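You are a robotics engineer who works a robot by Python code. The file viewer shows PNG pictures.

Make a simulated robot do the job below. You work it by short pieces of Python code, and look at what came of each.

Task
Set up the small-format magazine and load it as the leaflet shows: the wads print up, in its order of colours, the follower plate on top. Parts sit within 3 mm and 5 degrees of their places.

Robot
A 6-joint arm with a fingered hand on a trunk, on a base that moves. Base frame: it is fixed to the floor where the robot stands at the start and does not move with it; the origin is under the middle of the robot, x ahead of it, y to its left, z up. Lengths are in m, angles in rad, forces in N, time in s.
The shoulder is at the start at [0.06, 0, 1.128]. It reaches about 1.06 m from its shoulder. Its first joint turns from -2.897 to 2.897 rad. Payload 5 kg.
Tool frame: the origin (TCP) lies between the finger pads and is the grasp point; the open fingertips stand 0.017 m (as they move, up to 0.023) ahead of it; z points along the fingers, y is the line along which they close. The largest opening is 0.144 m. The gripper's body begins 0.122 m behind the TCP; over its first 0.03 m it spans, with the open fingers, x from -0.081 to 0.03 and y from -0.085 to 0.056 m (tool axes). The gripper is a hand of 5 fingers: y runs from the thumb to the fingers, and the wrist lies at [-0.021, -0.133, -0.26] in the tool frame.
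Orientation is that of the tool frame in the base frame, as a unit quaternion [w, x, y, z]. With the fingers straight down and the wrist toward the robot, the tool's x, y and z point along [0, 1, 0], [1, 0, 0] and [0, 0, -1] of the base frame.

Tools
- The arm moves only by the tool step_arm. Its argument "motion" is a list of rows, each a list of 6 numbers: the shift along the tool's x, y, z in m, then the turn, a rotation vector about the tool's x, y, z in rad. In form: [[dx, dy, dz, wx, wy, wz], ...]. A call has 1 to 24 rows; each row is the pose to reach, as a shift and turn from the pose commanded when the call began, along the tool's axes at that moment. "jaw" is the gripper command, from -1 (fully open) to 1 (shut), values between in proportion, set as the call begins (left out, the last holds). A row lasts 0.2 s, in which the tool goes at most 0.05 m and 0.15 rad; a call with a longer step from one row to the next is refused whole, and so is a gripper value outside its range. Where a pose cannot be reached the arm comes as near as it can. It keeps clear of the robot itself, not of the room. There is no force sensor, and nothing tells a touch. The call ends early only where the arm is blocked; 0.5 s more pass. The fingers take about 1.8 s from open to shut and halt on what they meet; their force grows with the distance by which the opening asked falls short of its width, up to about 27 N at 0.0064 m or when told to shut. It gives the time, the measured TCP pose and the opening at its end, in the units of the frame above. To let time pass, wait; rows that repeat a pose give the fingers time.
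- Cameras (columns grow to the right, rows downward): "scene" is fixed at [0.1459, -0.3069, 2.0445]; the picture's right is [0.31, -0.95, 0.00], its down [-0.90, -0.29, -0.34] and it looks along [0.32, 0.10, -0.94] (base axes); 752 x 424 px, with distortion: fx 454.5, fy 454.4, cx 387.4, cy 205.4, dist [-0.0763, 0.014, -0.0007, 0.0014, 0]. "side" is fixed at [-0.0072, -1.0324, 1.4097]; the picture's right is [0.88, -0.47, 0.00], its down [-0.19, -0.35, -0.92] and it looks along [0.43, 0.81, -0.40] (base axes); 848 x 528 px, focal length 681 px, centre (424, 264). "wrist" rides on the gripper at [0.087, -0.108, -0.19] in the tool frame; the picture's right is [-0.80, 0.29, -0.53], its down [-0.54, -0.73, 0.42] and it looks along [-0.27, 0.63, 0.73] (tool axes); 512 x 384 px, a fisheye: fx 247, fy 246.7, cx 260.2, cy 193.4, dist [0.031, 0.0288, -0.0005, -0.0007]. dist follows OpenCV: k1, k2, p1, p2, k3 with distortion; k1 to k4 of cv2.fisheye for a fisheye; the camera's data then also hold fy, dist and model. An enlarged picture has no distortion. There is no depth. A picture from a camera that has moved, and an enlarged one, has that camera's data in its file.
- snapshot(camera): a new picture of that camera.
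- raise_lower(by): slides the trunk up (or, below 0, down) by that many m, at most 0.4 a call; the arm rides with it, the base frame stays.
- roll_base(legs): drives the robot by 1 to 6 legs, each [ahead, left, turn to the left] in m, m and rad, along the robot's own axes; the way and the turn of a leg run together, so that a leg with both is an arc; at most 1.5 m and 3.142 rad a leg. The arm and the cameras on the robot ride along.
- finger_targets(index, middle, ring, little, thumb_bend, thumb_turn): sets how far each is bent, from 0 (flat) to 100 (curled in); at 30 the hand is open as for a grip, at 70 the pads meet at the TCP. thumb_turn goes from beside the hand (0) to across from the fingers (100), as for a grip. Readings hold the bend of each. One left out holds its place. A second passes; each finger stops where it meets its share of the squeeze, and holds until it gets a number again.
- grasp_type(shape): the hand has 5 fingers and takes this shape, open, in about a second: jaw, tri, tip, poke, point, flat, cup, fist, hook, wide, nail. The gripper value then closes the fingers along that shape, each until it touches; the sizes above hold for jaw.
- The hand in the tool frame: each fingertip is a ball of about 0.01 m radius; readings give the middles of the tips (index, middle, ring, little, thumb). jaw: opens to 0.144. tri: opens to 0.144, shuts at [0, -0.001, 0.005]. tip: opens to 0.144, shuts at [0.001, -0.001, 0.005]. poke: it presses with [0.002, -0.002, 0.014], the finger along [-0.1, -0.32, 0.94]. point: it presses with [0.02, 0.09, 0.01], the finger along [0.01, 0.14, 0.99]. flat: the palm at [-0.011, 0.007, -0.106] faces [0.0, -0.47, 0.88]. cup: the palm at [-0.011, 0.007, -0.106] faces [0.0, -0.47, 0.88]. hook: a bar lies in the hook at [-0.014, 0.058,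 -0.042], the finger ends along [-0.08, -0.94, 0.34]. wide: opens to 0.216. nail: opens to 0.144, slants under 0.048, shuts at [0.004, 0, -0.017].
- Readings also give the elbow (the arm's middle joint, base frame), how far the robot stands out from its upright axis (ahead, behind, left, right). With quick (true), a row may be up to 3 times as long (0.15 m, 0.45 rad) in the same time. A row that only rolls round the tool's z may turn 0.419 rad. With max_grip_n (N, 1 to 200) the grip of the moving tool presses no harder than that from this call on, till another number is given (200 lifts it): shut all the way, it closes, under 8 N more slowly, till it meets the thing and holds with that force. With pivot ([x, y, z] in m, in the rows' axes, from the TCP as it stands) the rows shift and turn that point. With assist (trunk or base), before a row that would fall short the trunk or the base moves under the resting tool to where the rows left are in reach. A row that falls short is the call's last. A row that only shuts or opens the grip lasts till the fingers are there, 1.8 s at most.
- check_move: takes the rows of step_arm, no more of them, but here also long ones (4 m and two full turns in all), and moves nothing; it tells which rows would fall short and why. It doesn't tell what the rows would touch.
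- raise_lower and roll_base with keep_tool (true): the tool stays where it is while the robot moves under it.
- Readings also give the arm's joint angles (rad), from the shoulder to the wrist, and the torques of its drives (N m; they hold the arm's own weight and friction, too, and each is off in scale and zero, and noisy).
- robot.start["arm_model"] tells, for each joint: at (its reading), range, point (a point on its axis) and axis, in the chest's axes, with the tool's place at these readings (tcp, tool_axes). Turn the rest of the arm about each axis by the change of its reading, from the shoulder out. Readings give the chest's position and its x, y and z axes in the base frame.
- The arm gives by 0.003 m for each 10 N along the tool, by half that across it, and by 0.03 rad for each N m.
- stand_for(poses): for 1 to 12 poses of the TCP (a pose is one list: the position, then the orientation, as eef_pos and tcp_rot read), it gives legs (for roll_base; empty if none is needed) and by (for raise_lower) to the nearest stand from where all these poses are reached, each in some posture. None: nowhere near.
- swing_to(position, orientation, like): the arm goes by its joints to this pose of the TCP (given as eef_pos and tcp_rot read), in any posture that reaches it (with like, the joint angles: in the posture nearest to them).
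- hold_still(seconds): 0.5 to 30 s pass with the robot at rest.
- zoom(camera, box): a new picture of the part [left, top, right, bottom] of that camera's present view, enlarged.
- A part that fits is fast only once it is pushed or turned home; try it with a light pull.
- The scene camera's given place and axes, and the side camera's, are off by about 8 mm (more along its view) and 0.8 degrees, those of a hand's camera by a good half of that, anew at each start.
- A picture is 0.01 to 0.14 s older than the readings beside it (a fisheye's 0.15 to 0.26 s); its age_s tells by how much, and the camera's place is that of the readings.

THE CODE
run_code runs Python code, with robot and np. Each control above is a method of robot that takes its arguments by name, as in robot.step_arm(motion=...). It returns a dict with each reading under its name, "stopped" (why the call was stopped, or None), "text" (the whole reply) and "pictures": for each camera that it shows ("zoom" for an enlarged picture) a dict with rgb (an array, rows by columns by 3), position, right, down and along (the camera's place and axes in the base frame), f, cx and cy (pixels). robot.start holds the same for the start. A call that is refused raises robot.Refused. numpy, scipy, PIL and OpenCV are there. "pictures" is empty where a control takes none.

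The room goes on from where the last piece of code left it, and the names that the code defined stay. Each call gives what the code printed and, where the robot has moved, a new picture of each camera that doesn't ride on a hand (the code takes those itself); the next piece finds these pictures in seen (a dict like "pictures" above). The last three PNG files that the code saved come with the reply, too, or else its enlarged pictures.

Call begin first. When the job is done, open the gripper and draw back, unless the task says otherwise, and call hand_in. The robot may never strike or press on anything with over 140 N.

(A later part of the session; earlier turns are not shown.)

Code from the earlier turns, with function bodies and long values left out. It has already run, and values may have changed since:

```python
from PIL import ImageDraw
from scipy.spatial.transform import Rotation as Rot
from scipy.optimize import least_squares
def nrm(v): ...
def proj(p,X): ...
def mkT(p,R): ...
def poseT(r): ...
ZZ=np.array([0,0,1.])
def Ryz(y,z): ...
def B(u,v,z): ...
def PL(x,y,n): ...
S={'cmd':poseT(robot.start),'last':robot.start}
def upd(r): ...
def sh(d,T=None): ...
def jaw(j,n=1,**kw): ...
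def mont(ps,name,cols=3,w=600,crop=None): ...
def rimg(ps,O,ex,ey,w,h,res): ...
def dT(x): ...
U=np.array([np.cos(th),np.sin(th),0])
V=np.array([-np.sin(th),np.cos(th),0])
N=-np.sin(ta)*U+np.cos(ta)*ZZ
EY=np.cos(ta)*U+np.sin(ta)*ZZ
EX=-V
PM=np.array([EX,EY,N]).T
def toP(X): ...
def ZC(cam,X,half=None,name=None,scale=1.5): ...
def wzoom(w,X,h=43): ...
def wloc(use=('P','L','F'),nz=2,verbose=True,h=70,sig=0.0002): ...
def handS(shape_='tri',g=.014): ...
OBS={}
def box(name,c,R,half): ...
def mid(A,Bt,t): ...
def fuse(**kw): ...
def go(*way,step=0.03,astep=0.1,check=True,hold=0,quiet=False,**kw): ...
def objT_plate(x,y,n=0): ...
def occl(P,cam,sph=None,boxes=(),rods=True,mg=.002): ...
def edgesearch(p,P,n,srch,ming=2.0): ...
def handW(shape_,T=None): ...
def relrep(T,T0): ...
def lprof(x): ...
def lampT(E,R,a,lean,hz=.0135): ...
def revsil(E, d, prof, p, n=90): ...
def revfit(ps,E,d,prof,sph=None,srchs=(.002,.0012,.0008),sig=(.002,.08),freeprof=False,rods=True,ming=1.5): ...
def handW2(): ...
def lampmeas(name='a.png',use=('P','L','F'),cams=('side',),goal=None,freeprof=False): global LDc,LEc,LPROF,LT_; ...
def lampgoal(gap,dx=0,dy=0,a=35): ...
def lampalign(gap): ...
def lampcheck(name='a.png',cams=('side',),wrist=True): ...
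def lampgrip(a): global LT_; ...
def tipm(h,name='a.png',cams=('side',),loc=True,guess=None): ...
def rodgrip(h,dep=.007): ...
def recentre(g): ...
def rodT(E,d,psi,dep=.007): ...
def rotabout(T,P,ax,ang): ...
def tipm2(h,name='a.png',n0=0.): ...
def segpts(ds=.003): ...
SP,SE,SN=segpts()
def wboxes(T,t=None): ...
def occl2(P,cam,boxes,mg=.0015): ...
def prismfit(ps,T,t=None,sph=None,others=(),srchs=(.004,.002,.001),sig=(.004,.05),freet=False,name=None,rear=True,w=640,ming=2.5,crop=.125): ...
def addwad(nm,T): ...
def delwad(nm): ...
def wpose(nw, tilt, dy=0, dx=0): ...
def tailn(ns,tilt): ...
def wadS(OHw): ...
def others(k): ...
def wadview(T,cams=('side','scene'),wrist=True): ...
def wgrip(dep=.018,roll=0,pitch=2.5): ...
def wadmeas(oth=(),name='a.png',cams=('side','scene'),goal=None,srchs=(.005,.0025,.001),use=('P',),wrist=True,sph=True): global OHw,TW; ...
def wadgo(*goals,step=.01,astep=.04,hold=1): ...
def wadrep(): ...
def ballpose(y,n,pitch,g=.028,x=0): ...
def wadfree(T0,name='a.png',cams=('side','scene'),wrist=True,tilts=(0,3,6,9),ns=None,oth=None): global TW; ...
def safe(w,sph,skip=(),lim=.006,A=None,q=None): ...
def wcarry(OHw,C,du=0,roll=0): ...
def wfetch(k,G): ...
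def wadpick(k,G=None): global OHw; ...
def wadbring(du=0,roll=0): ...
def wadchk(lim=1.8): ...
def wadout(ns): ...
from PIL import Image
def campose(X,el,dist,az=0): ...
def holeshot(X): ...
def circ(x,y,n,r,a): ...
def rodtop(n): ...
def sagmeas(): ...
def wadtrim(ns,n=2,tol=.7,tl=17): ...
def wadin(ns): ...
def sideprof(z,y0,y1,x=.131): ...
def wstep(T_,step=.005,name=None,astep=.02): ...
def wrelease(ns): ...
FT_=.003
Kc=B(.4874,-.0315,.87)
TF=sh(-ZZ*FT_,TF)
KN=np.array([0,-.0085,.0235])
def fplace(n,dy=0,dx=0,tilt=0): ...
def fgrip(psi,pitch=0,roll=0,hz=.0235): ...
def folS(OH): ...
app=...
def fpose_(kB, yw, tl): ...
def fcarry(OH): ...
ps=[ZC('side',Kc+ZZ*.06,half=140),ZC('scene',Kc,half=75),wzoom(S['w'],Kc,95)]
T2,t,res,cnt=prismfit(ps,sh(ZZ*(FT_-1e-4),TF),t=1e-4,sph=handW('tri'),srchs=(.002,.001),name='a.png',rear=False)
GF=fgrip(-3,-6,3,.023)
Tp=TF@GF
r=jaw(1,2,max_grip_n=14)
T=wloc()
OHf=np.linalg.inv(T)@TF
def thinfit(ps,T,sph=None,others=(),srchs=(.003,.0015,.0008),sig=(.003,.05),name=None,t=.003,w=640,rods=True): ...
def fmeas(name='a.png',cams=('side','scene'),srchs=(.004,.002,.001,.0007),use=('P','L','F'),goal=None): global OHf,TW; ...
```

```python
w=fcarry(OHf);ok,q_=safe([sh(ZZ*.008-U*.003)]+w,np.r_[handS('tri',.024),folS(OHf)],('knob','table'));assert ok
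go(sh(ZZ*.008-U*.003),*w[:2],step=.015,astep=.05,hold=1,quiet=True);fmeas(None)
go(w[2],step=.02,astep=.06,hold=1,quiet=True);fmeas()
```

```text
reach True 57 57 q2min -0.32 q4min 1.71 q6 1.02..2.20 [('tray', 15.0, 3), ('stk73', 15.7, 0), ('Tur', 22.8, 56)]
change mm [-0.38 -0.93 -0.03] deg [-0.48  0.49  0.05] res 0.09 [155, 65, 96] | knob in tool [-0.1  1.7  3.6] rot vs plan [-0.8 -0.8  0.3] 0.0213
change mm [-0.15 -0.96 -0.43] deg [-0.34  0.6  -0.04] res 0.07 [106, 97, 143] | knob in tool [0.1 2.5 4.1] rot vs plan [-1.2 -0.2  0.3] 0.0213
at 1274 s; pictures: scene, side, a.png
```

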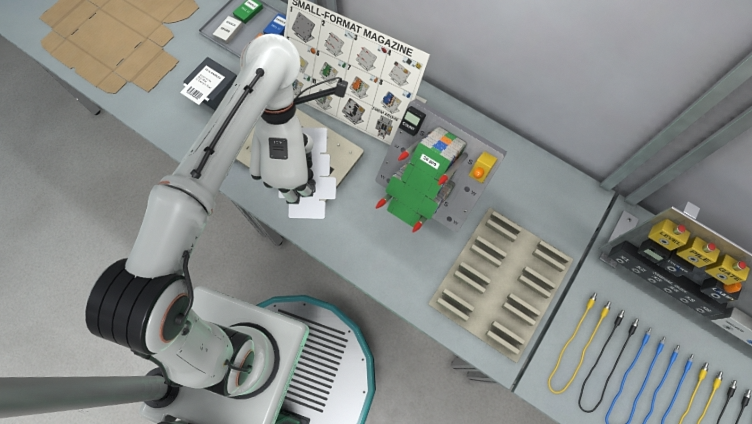

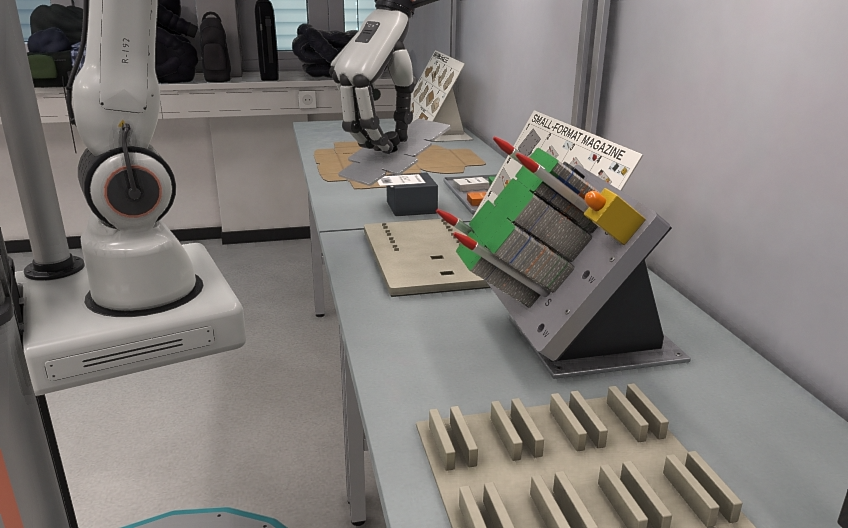

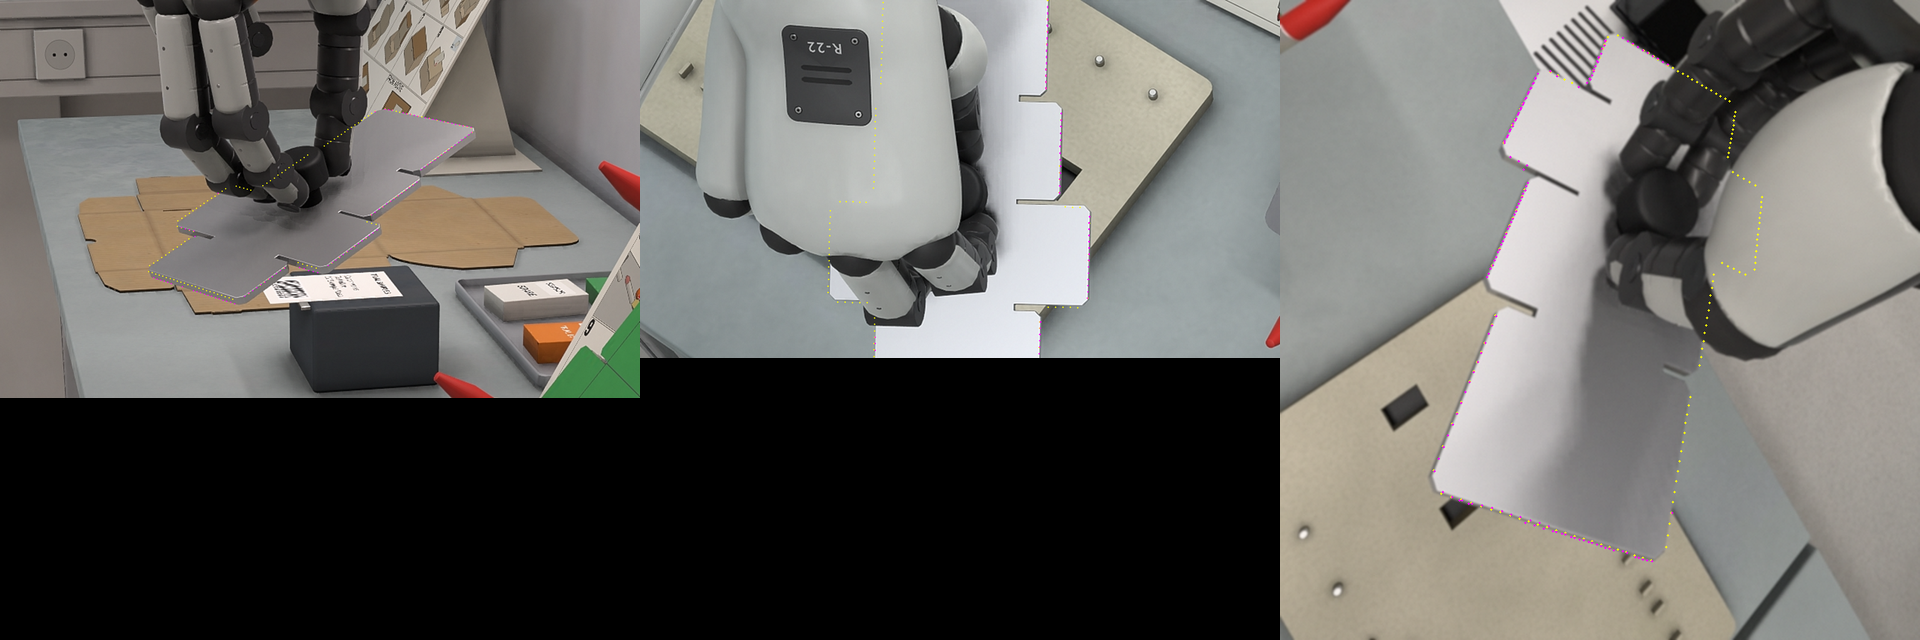

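```python
w=fcarry(OHf)[3:];ok,q_=safe(w,np.r_[handS('tri',.024),folS(OHf)],('knob','table'));assert ok
go(*w[:2],step=.015,astep=.05,hold=1,quiet=True);fmeas(None)
def fgo(g,step=.008,astep=.03): go(g@np.linalg.inv(TW)@S['cmd'],step=step,astep=astep,hold=1,quiet=True)
fgo(fplace(.205,.004));fmeas(goal=fplace(.205,.004))
top=TW[:3,3]+TW[:3,2]*FT_;ims=[]
for p in S['ops']:
    im=Image.fromarray(rimg([p],top,TW[:3,0],TW[:3,1],.15,.23,.00025));dr=ImageDraw.Draw(im)
    for u in SP: x_,y_=im.width/2+u[0]/.00025,im.height/2-u[1]/.00025;dr.ellipse([x_-1,y_-1,x_+1,y_+1],fill=(255,255,0))
    ims.append(np.array(im))
mont(ims,'b.png',3,601)
```

```text
reach True 23 23 q2min -0.33 q4min 1.74 q6 1.41..2.16 [('Tur', 22.8, 22), ('Tul', 22.8, 22), ('Tlr', 22.9, 22)]
change mm [-0.06 -1.49 -3.13] deg [-3.97 -0.51  3.44] res 0.09 [124, 95, 122] | knob in tool [0.1 2.1 6.6] rot vs plan [-5.1 -0.6  3.7] 0.0227
change mm [-0.41 -0.18 -0.81] deg [-0.61  0.76 -0.22] res 0.10 [115, 118, 101] | knob in tool [-0.   2.   7.3] rot vs plan [-5.8  0.1  3.4] 0.0226
   to goal mm [ 0.31  0.45 -1.66] deg [-0.43  1.05  0.05]
at 1282 s; pictures: scene, side, a.png, b.png
```

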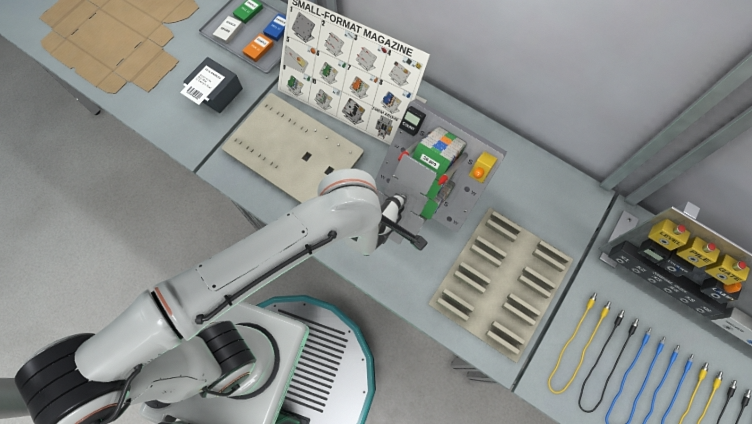

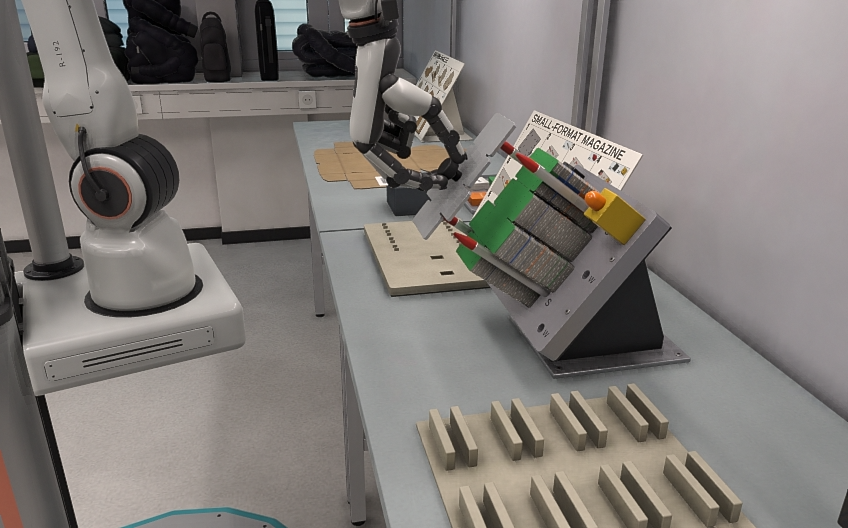

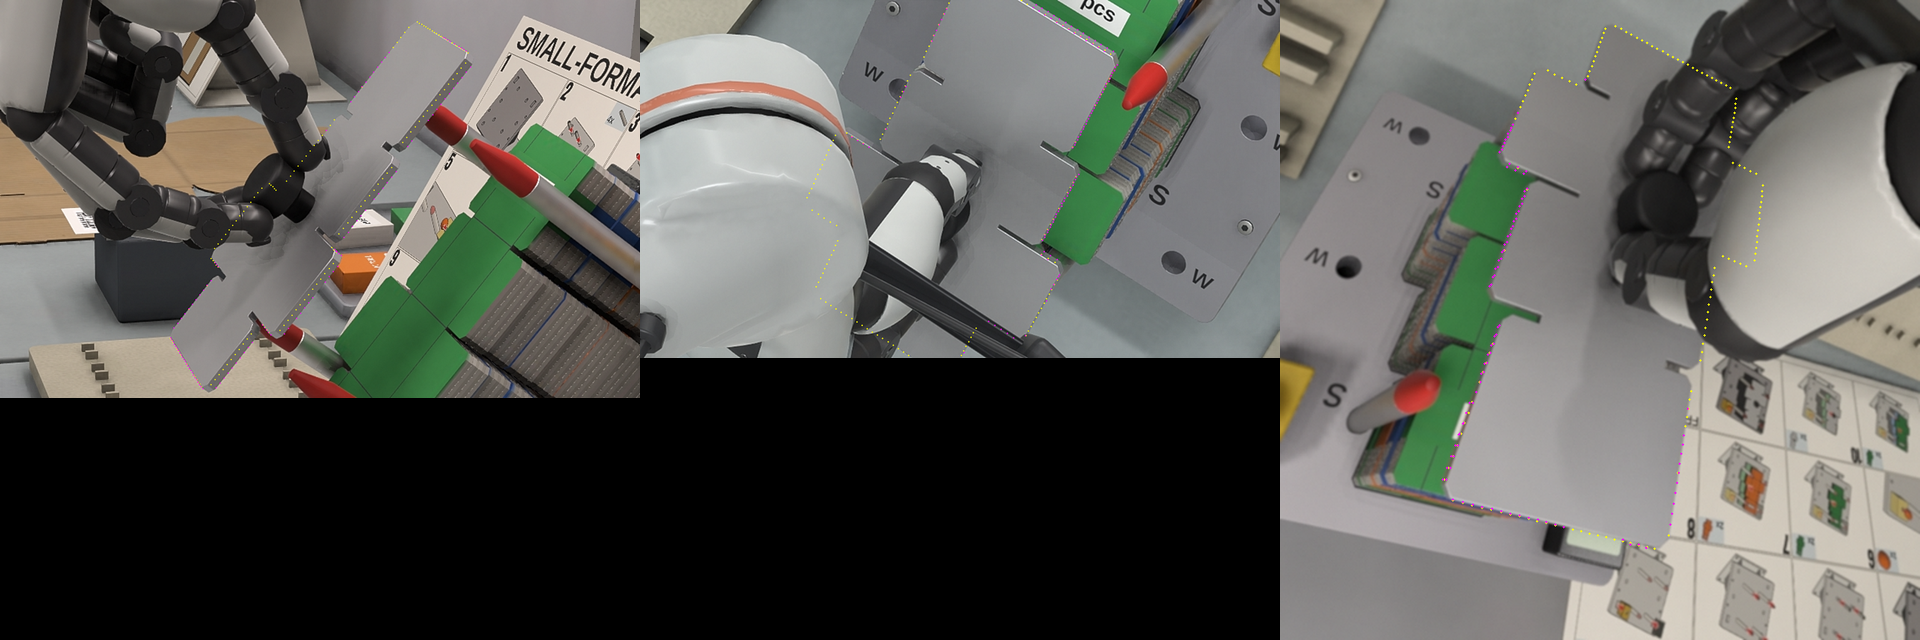

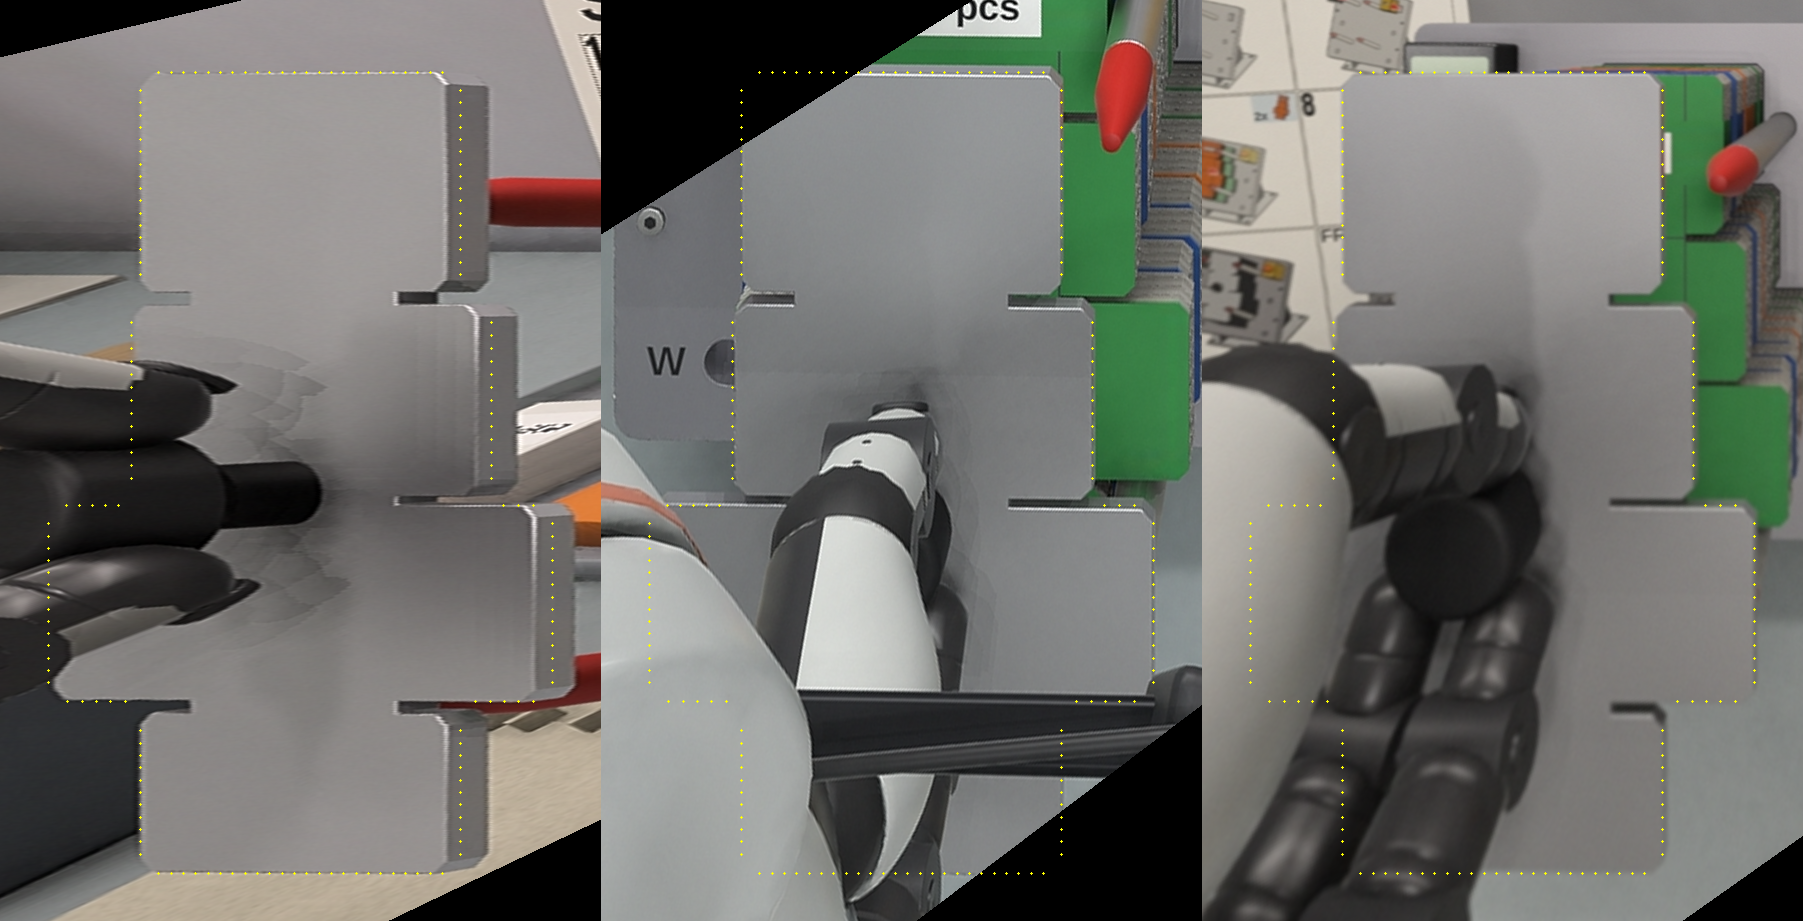

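```python
iv=np.linalg.inv(OHf);ok,_=safe([fplace(.18,.003)@iv,fplace(.12,.0005)@iv],handS('tri',.03),('knob','table'),lim=.003);assert ok
def frep():
    P=lambda x,y:toP(TW[:3,3]+TW[:3,:3]@np.array([x,y,0]))*1000
    wl,wr=P(-.049,-.0602),P(.049,-.0602)
    print('   tail x,n',P(0,-.1033)[[0,2]].round(1),'top x,n',P(0,.097)[[0,2]].round(1),'wing gap L/R',round(wl[1]-1000*rodtop(wl[2]/1000),1),round(wr[1]-1000*rodtop(wr[2]/1000),1),'wing n',round(wl[2],1),round(wr[2],1))
    assert (OHf[:3,3]+OHf[:3,:3]@KN)[2]<.0105,'knob creeping'
    return max(abs(P(0,-.08)[0]),abs(P(0,.067)[0]))
for n_,dy in ((.178,.003),(.155,.0025),(.132,.0018)):
    fgo(fplace(n_,dy),.006);fmeas('a.png',srchs=(.003,.0015,.0007));e_=frep();assert e_<2.0
```

```text
reach True 7 7 q2min -0.27 q4min 2.03 q6 1.13..1.30 [('Tll', 12.6, 6), ('stk72', 13.1, 6), ('stk71', 15.2, 6)]
change mm [ 0.24 -0.18 -0.41] deg [-0.25 -0.15  0.14] res 0.11 [93, 127, 90] | knob in tool [0.2 2.  7.7] rot vs plan [-6.  -0.1  3.6] 0.0226
   tail x,n [ -0.2 178.9] top x,n [  0.2 177.9] wing gap L/R 3.0 2.8 wing n 178.4 178.9
change mm [0.08 0.06 0.32] deg [-0.04  0.09  0.02] res 0.08 [105, 98, 97] | knob in tool [0.3 2.  7.4] rot vs plan [-6.1  0.   3.6] 0.0224
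   tail x,n [  0.5 154.5] top x,n [  0.4 154.2] wing gap L/R 1.9 1.9 wing n 154.7 154.2
change mm [ 0.08 -0.09  0.09] deg [0.01 0.07 0.06] res 0.09 [103, 106, 103] | knob in tool [0.4 2.  7.3] rot vs plan [-6.   0.1  3.7] 0.0223
   tail x,n [  0.3 132.3] top x,n [ -0.9 132.1] wing gap L/R 1.3 1.9 wing n 132.4 132.2
at 1287 s; pictures: scene, side, a.png
```

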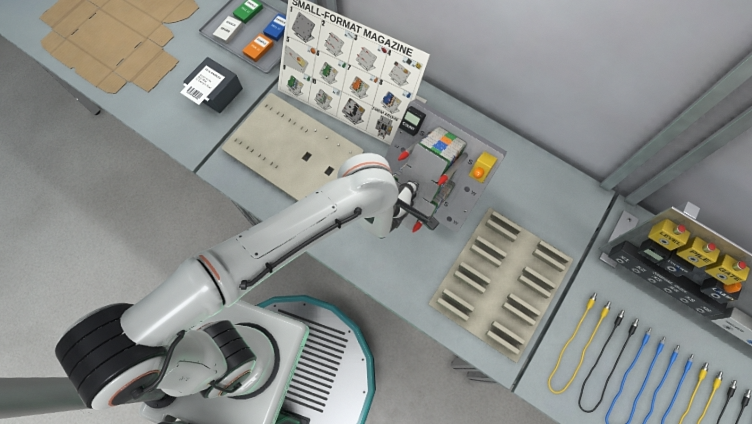

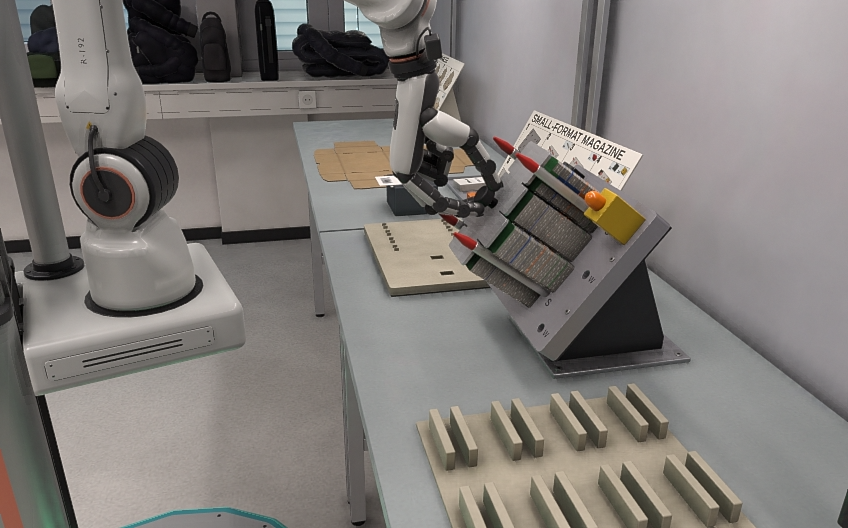

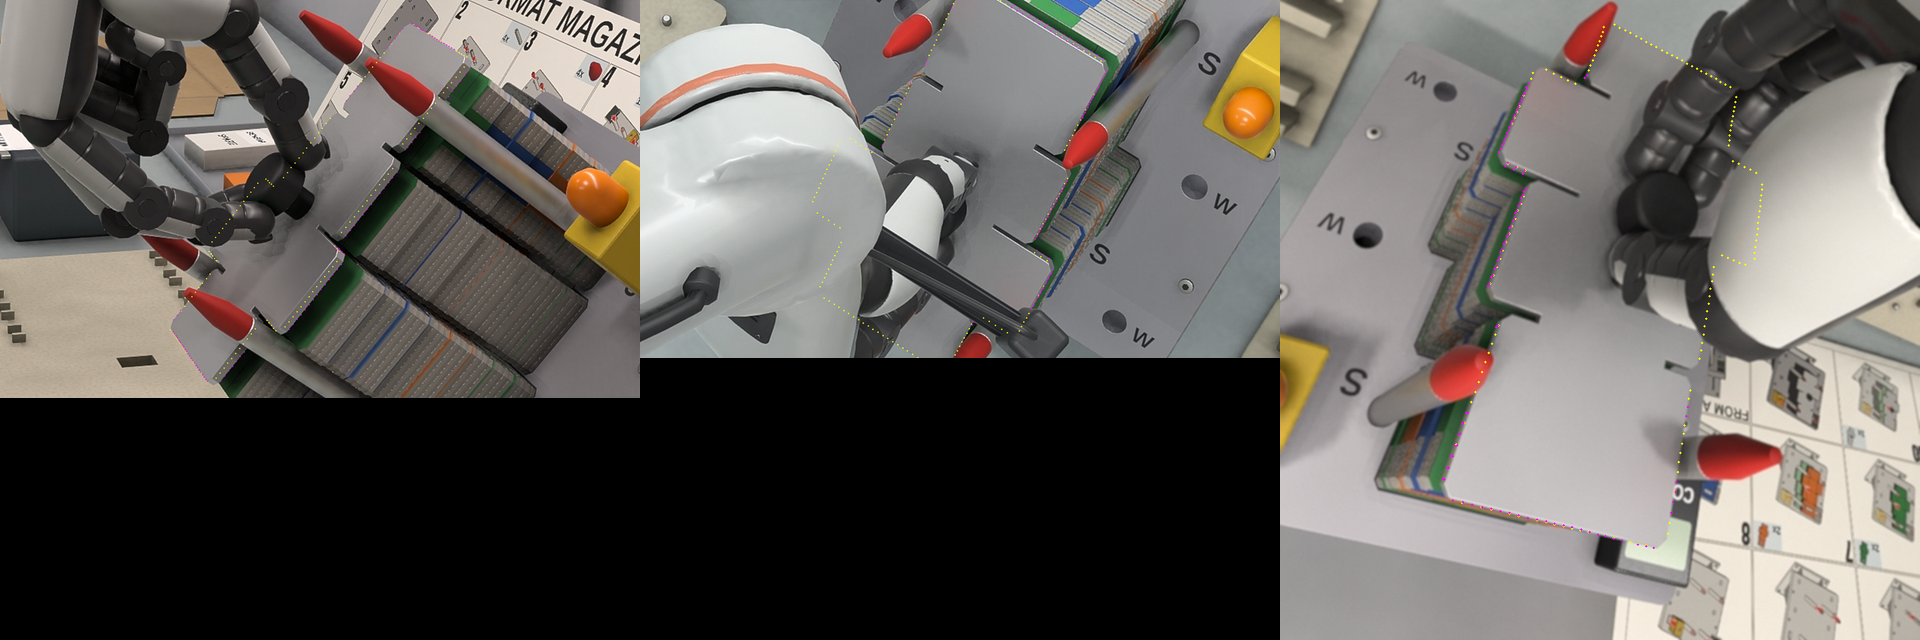

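```python
fgo(fplace(.1228,.0008,.0003),.003);fmeas(None,srchs=(.002,.0012,.0007));frep()
fgo(fplace(.1196,.0004,.0003),.0015);fmeas('a.png',srchs=(.002,.0012,.0007));frep();print(relrep(TW,objT_plate(0,0,.12)))
```

```text
change mm [-0.49 -0.07 -0.46] deg [ 0.1  -0.01 -0.27] res 0.09 [97, 95, 95] | knob in tool [-0.1  2.2  7.8] rot vs plan [-5.9  0.1  3.4] 0.0225
   tail x,n [ -0.1 122.7] top x,n [  1.5 123.4] wing gap L/R 0.7 -0.1 wing n 122.7 123.0
change mm [-0.07  0.32  0.62] deg [ 0.4   0.85 -0.32] res 0.06 [101, 98, 125] | knob in tool [0.1 2.  7.2] rot vs plan [-5.6  0.9  3. ] 0.0226
   tail x,n [ -1.1 121.1] top x,n [ -0.1 121.3] wing gap L/R 1.0 0.4 wing n 121.9 120.3
mm [-0.57 -3.72  1.18] deg [ 0.06  0.97 -0.3 ]
at 1290 s; pictures: scene, side, a.png
```

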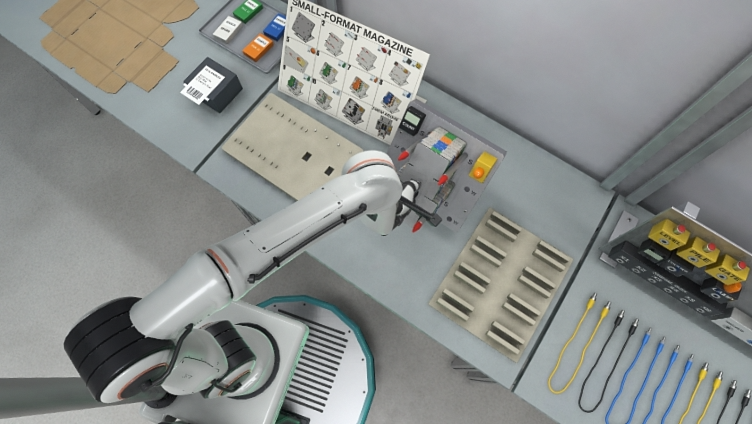

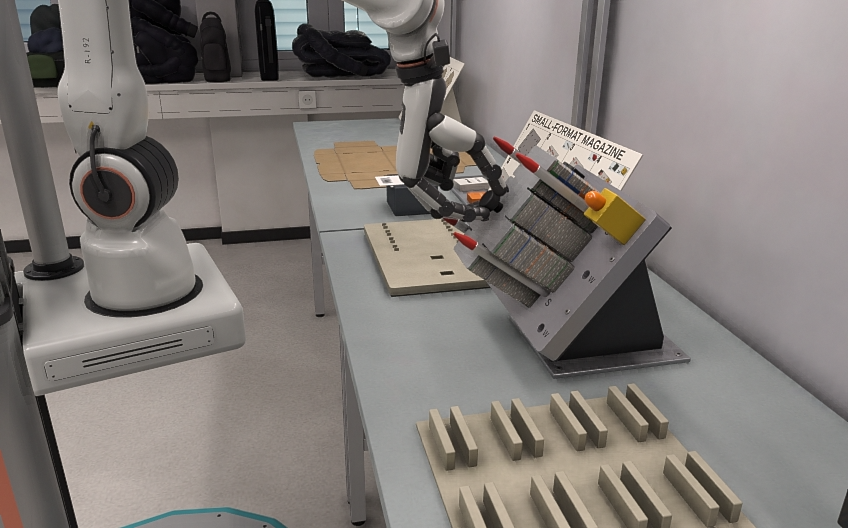

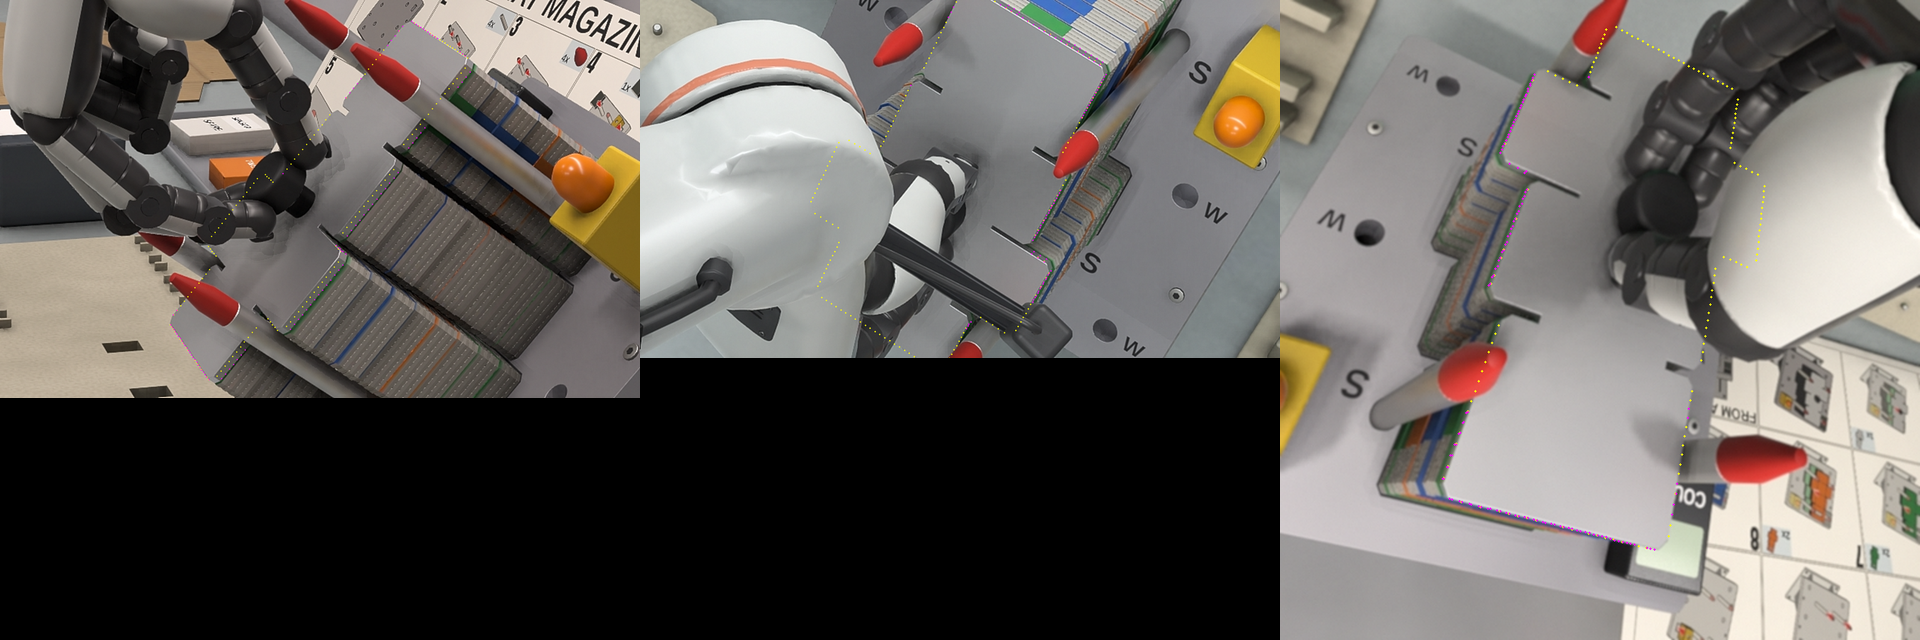

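```python
go(sh(-N*.001+EX*.0006),step=.001,hold=1,quiet=True);fmeas(None,srchs=(.0015,.0007));frep();print(relrep(TW,objT_plate(0,0,.12)))
ok,_=safe([sh(N*.06)],handS('tri',.042),('knob','table'),lim=.003);assert ok
r=jaw(.45,3);print(r['opening']);fmeas('a.png',srchs=(.002,.0012,.0007));print(relrep(TW,objT_plate(0,0,.12)))
```

```text
change mm [-0.1  -0.01 -0.02] deg [-0.03 -0.03  0.07] res 0.06 [99, 99, 125] | knob in tool [0.  2.  7.2] rot vs plan [-5.6  0.9  3.1] 0.0226
   tail x,n [ -0.9 121.1] top x,n [ -0.1 121.3] wing gap L/R 0.9 0.5 wing n 121.9 120.3
mm [-0.53 -3.73  1.16] deg [ 0.06  0.95 -0.23]
reach True 4 4 q2min -0.24 q4min 2.04 q6 1.16..1.25 [('Tll', 15.7, 0), ('Rll', 23.3, 0), ('Tlr', 25.0, 0)]
0.0406
change mm [-0.47 -0.04  2.12] deg [-0.02  0.05  0.1 ] res 0.07 [61, 95, 118] | knob in tool [-0.3  2.1  5.1] rot vs plan [-5.6  0.9  3.2] 0.0406
mm [-0.07 -3.18  1.3 ] deg [ 0.07  0.94 -0.09]
at 1294 s; pictures: scene, side, a.png
```

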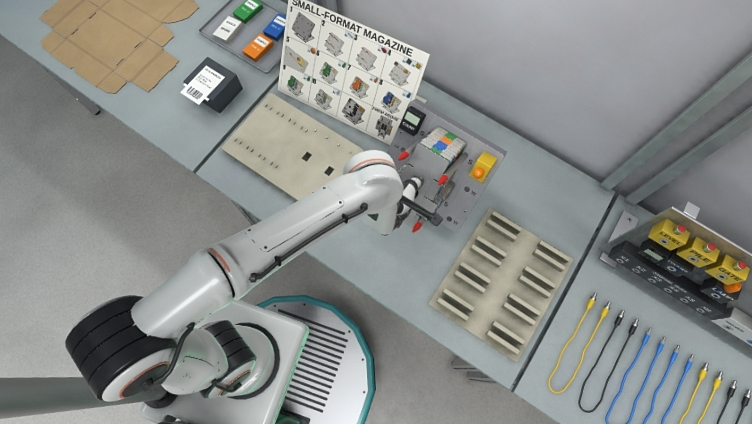

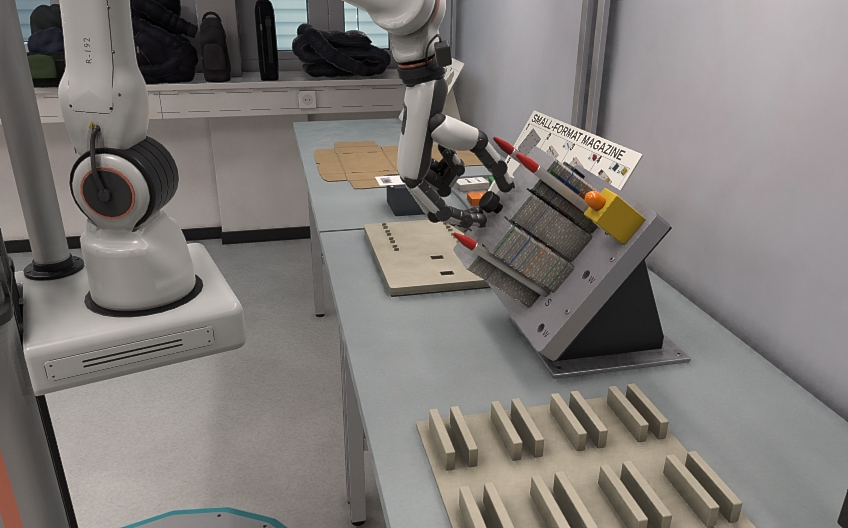

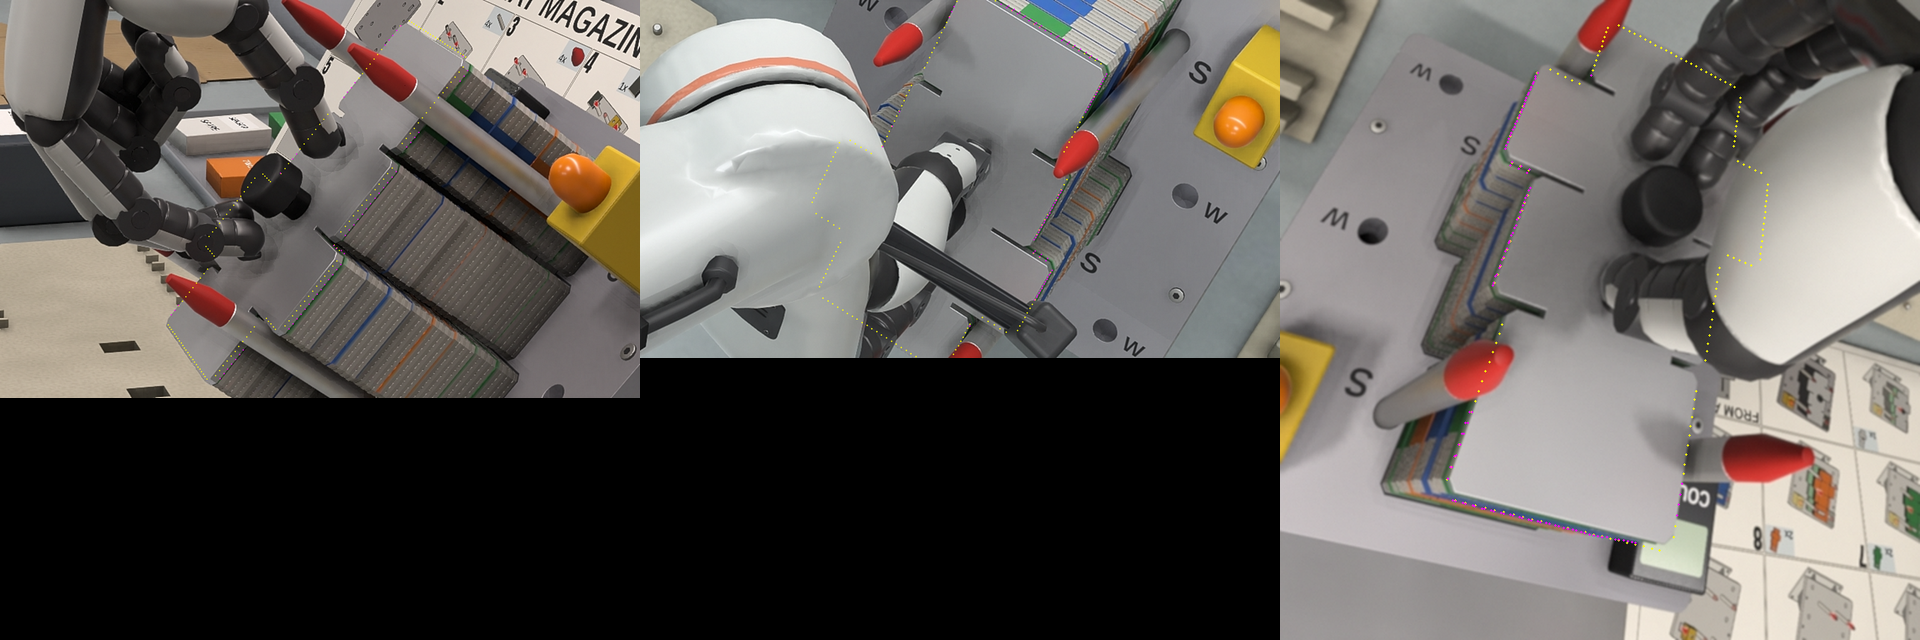

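```python
fuse(use=('P',),verbose=False)
Tv=ballpose(.15,.165,10)
w=[sh(N*.03),sh(N*.075+ZZ*.01)]
ok,_=safe(w,handS('tri',.042),('knob','table'),lim=.003);assert ok
go(*w,step=.008,hold=1,quiet=True)
w=[sh(ZZ*.07+U*.02),mkT(B(.56,-.1,1.3),mid(S['cmd'],Tv,.6)[:3,:3]),sh(ZZ*.03-V*.0,Tv)]
OBS['knob']=('c',PL(0,-.0125,.13),PL(0,-.0125,.14),.0147);box('fol',PL(0,-.007,.1215),PM,(.063,.1,.0015))
ok,q_=safe(w,handS('tri',.042),('table',));print(ok,q_.round(2))
```

```text
reach True 6 6 q2min -0.29 q4min 2.05 q6 1.16..1.32 [('Tll', 15.1, 0), ('Rll', 22.8, 0), ('Tlr', 25.2, 0)]
reach False 13 57 q2min -0.28 q4min 1.76 q6 1.36..1.57 [('Tur', 56.4, 0), ('Tul', 61.8, 12), ('knob', 65.3, 0)]
False [ 0.53 -0.18  0.    1.74 -0.3   1.59  3.  ]
at 1296 s; pictures: scene, side, 3144_zoom.png, 3145_zoom.png
```

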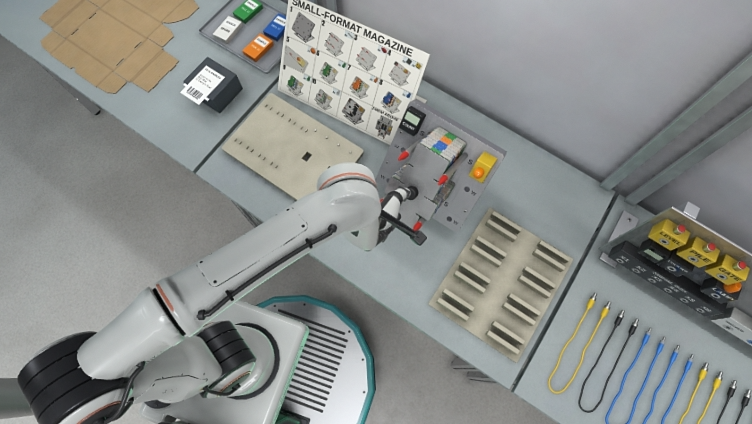

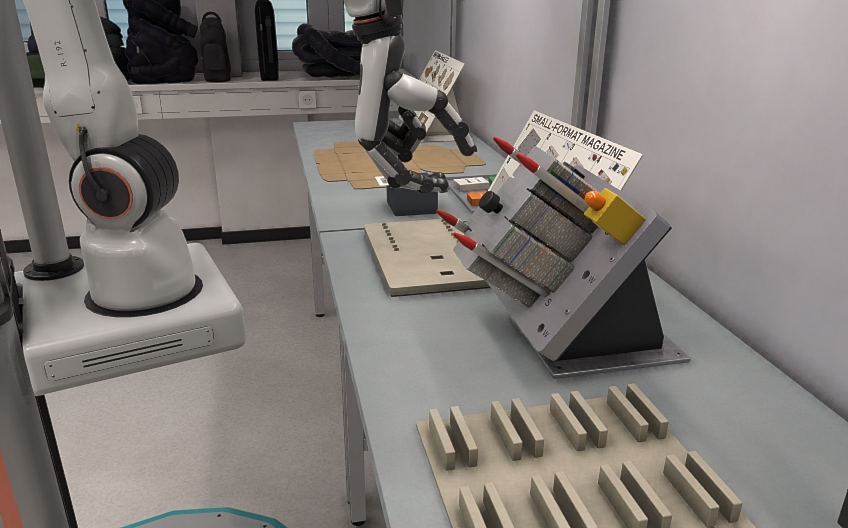

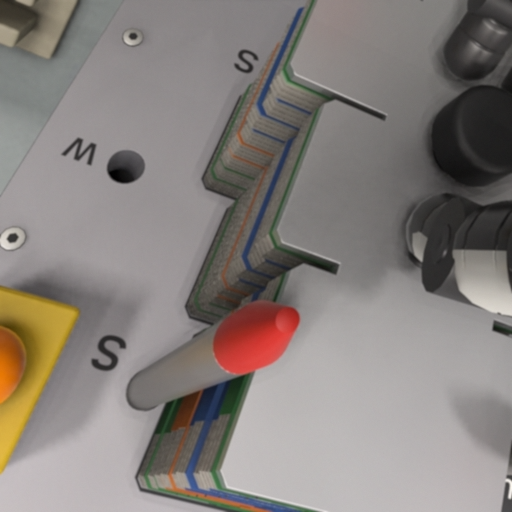

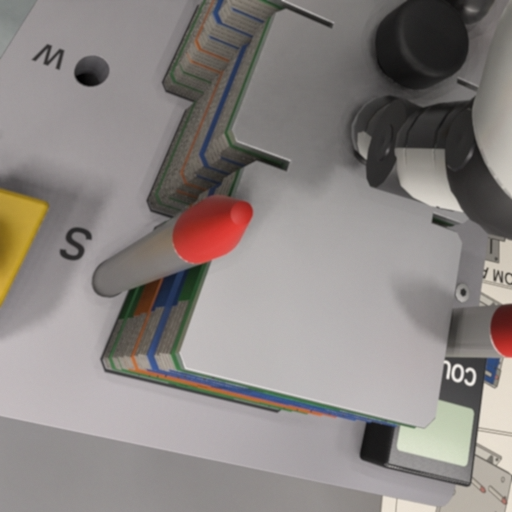

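```python
def folfree(name='a.png',wrist=True):
    global TW
    if wrist: wloc(use=('P','L','F'),verbose=False)
    T0=fplace(.12);c=T0[:3,3];ps=[ZC('side',c,half=100),ZC('scene',c,half=63)]+([wzoom(S['w'],c,70)] if wrist else []);hw=handW('tri',S['T'] if wrist else poseT(S['last']));rs=[]
    for dy in (0,-.0015,.0015):
        for dn_ in (0,.0015):
            T2,res,cnt=thinfit(ps,sh(EY*dy+N*dn_,T0),sph=hw,srchs=(.0012,.0007));rs.append((sum(cnt)/(1+3*res),T2));print(relrep(T2,objT_plate(0,0,.12)),round(res,3),cnt)
    TW,res,cnt=thinfit(ps,max(rs,key=lambda r:r[0])[1],sph=hw,srchs=(.0007,),name=name,w=700);S['ops']=ps;print('==>',relrep(TW,objT_plate(0,0,.12)),res,cnt)
Tv2=mkT(B(.56,.16,1.17),Ryz(nrm(U*.55-V*.83),-ZZ))
w=[mkT(B(.47,0,1.22),S['cmd'][:3,:3]),fpose_(B(.48,.12,1.19),.7,20)@GF,Tv2];ok,q_=safe(w,handS('tri',.042),('table',));print(ok,q_.round(2));assert ok
go(*w,step=.03,astep=.1,hold=1,quiet=True);folfree()
```

```text
reach True 52 52 q2min -0.45 q4min 1.53 q6 1.34..2.39 [('Tll', 56.6, 0), ('Tul', 59.8, 1), ('Tur', 68.4, 0)]
False [-0.26  0.08  0.    1.7  -1.15  1.64  1.16]
Traceback (most recent call last):
  File "code239", line 10, in <module>
    w=[mkT(B(.47,0,1.22),S['cmd'][:3,:3]),fpose_(B(.48,.12,1.19),.7,20)@GF,Tv2];ok,q_=safe(w,handS('tri',.042),('table',));print(ok,q_.round(2));assert ok
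                                                                                                                                                        ^^
AssertionError
at 1296 s; pictures: none, as the robot has not moved
```

```python
w=[sh(ZZ*.05+U*.015),fpose_(B(.50,0,1.24),1,42)@GF,fpose_(B(.50,.12,1.2),.7,20)@GF,Tv2];ok,q_=safe(w,handS('tri',.042),('table',));print(ok,q_.round(2));assert ok
go(*w,step=.03,astep=.1,hold=1,quiet=True);folfree()
```

```text
reach True 52 52 q2min -0.28 q4min 1.45 q6 1.36..2.46 [('Tur', 56.2, 0), ('Tul', 61.8, 0), ('Tll', 64.4, 0)]
True [-0.26  0.08  0.    1.7  -1.15  1.64  1.16]
mm [-0.09 -4.68  0.2 ] deg [-0.5   0.09  0.17] 0.08 [79, 136, 0]
mm [ 0.3  -4.45  2.  ] deg [ 0.01  0.07 -0.05] 0.062 [98, 133, 0]
mm [-0.08 -5.1   0.28] deg [ 0.09 -0.06 -0.18] 0.063 [90, 140, 0]
mm [ 0.33 -5.41  2.1 ] deg [ 0.1   0.09 -0.15] 0.063 [86, 131, 0]
mm [ 0.05 -2.84  0.59] deg [-0.15  0.23 -0.02] 0.065 [47, 129, 0]
mm [ 0.32 -2.    2.05] deg [-0.03  0.07 -0.03] 0.054 [65, 127, 0]
==> mm [ 0.32 -4.44  2.02] deg [ 0.01  0.07 -0.07] 0.062120939902936226 [98, 131, 0]
at 1305 s; pictures: scene, side
```

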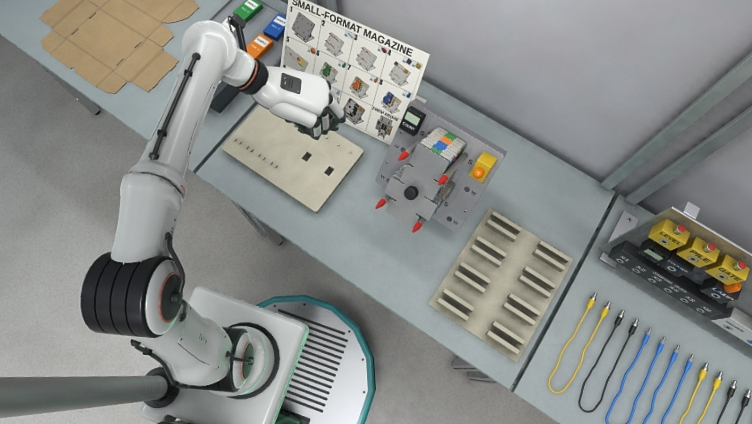

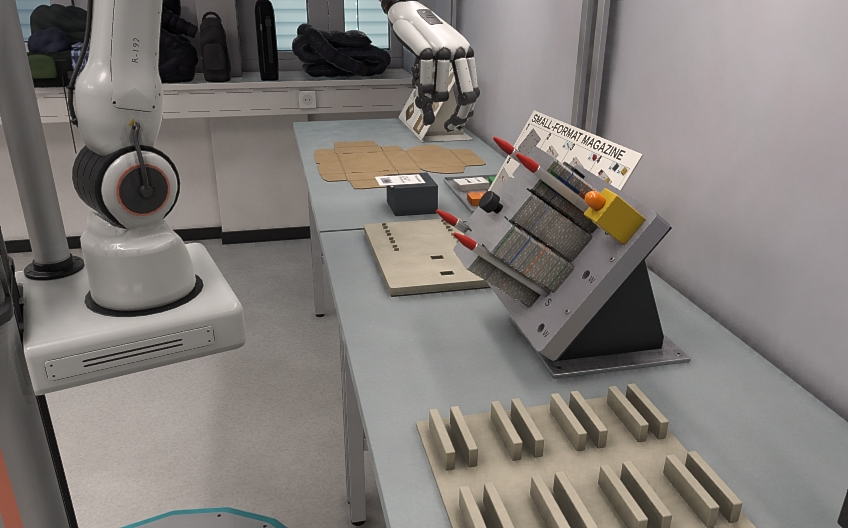

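```python
z1=ZC('side',PL(.05,-.05,.12),half=40);z2=ZC('side',PL(.04,.06,.12),half=40);z3=ZC('side',PL(0,0,.09),half=125);z4=ZC('scene',PL(0,0,.08),half=95)
mont([z1,z2],'a.png',2,848);mont([z3],'b.png',1,1400);mont([z4],'c.png',1,1400)
Ek=PL(0,-.013,.1362);ps=[ZC('side',Ek,half=35),ZC('scene',Ek,half=35)]
KP=[(0,.0147),(.0122,.0147),(.0151,.0144),(.014,.011)]
E,d,pr,eds,res=revfit(ps,Ek,N,KP,None,srchs=(.003,.0015,.0008),sig=(.003,.01),rods=True)
print('follower origin from knob',((toP(E)-np.array([-.0001,-.0085,.0162]))*1000).round(2),np.degrees((d@PM)[:2]).round(2),res,[len(e[1]) for e in eds])
```

```text
follower origin from knob [  0.09  -4.08 121.67] [ 0.08 -0.03] 0.12963092360659104 [117, 116]
at 1305 s; pictures: a.png, b.png, c.png
```

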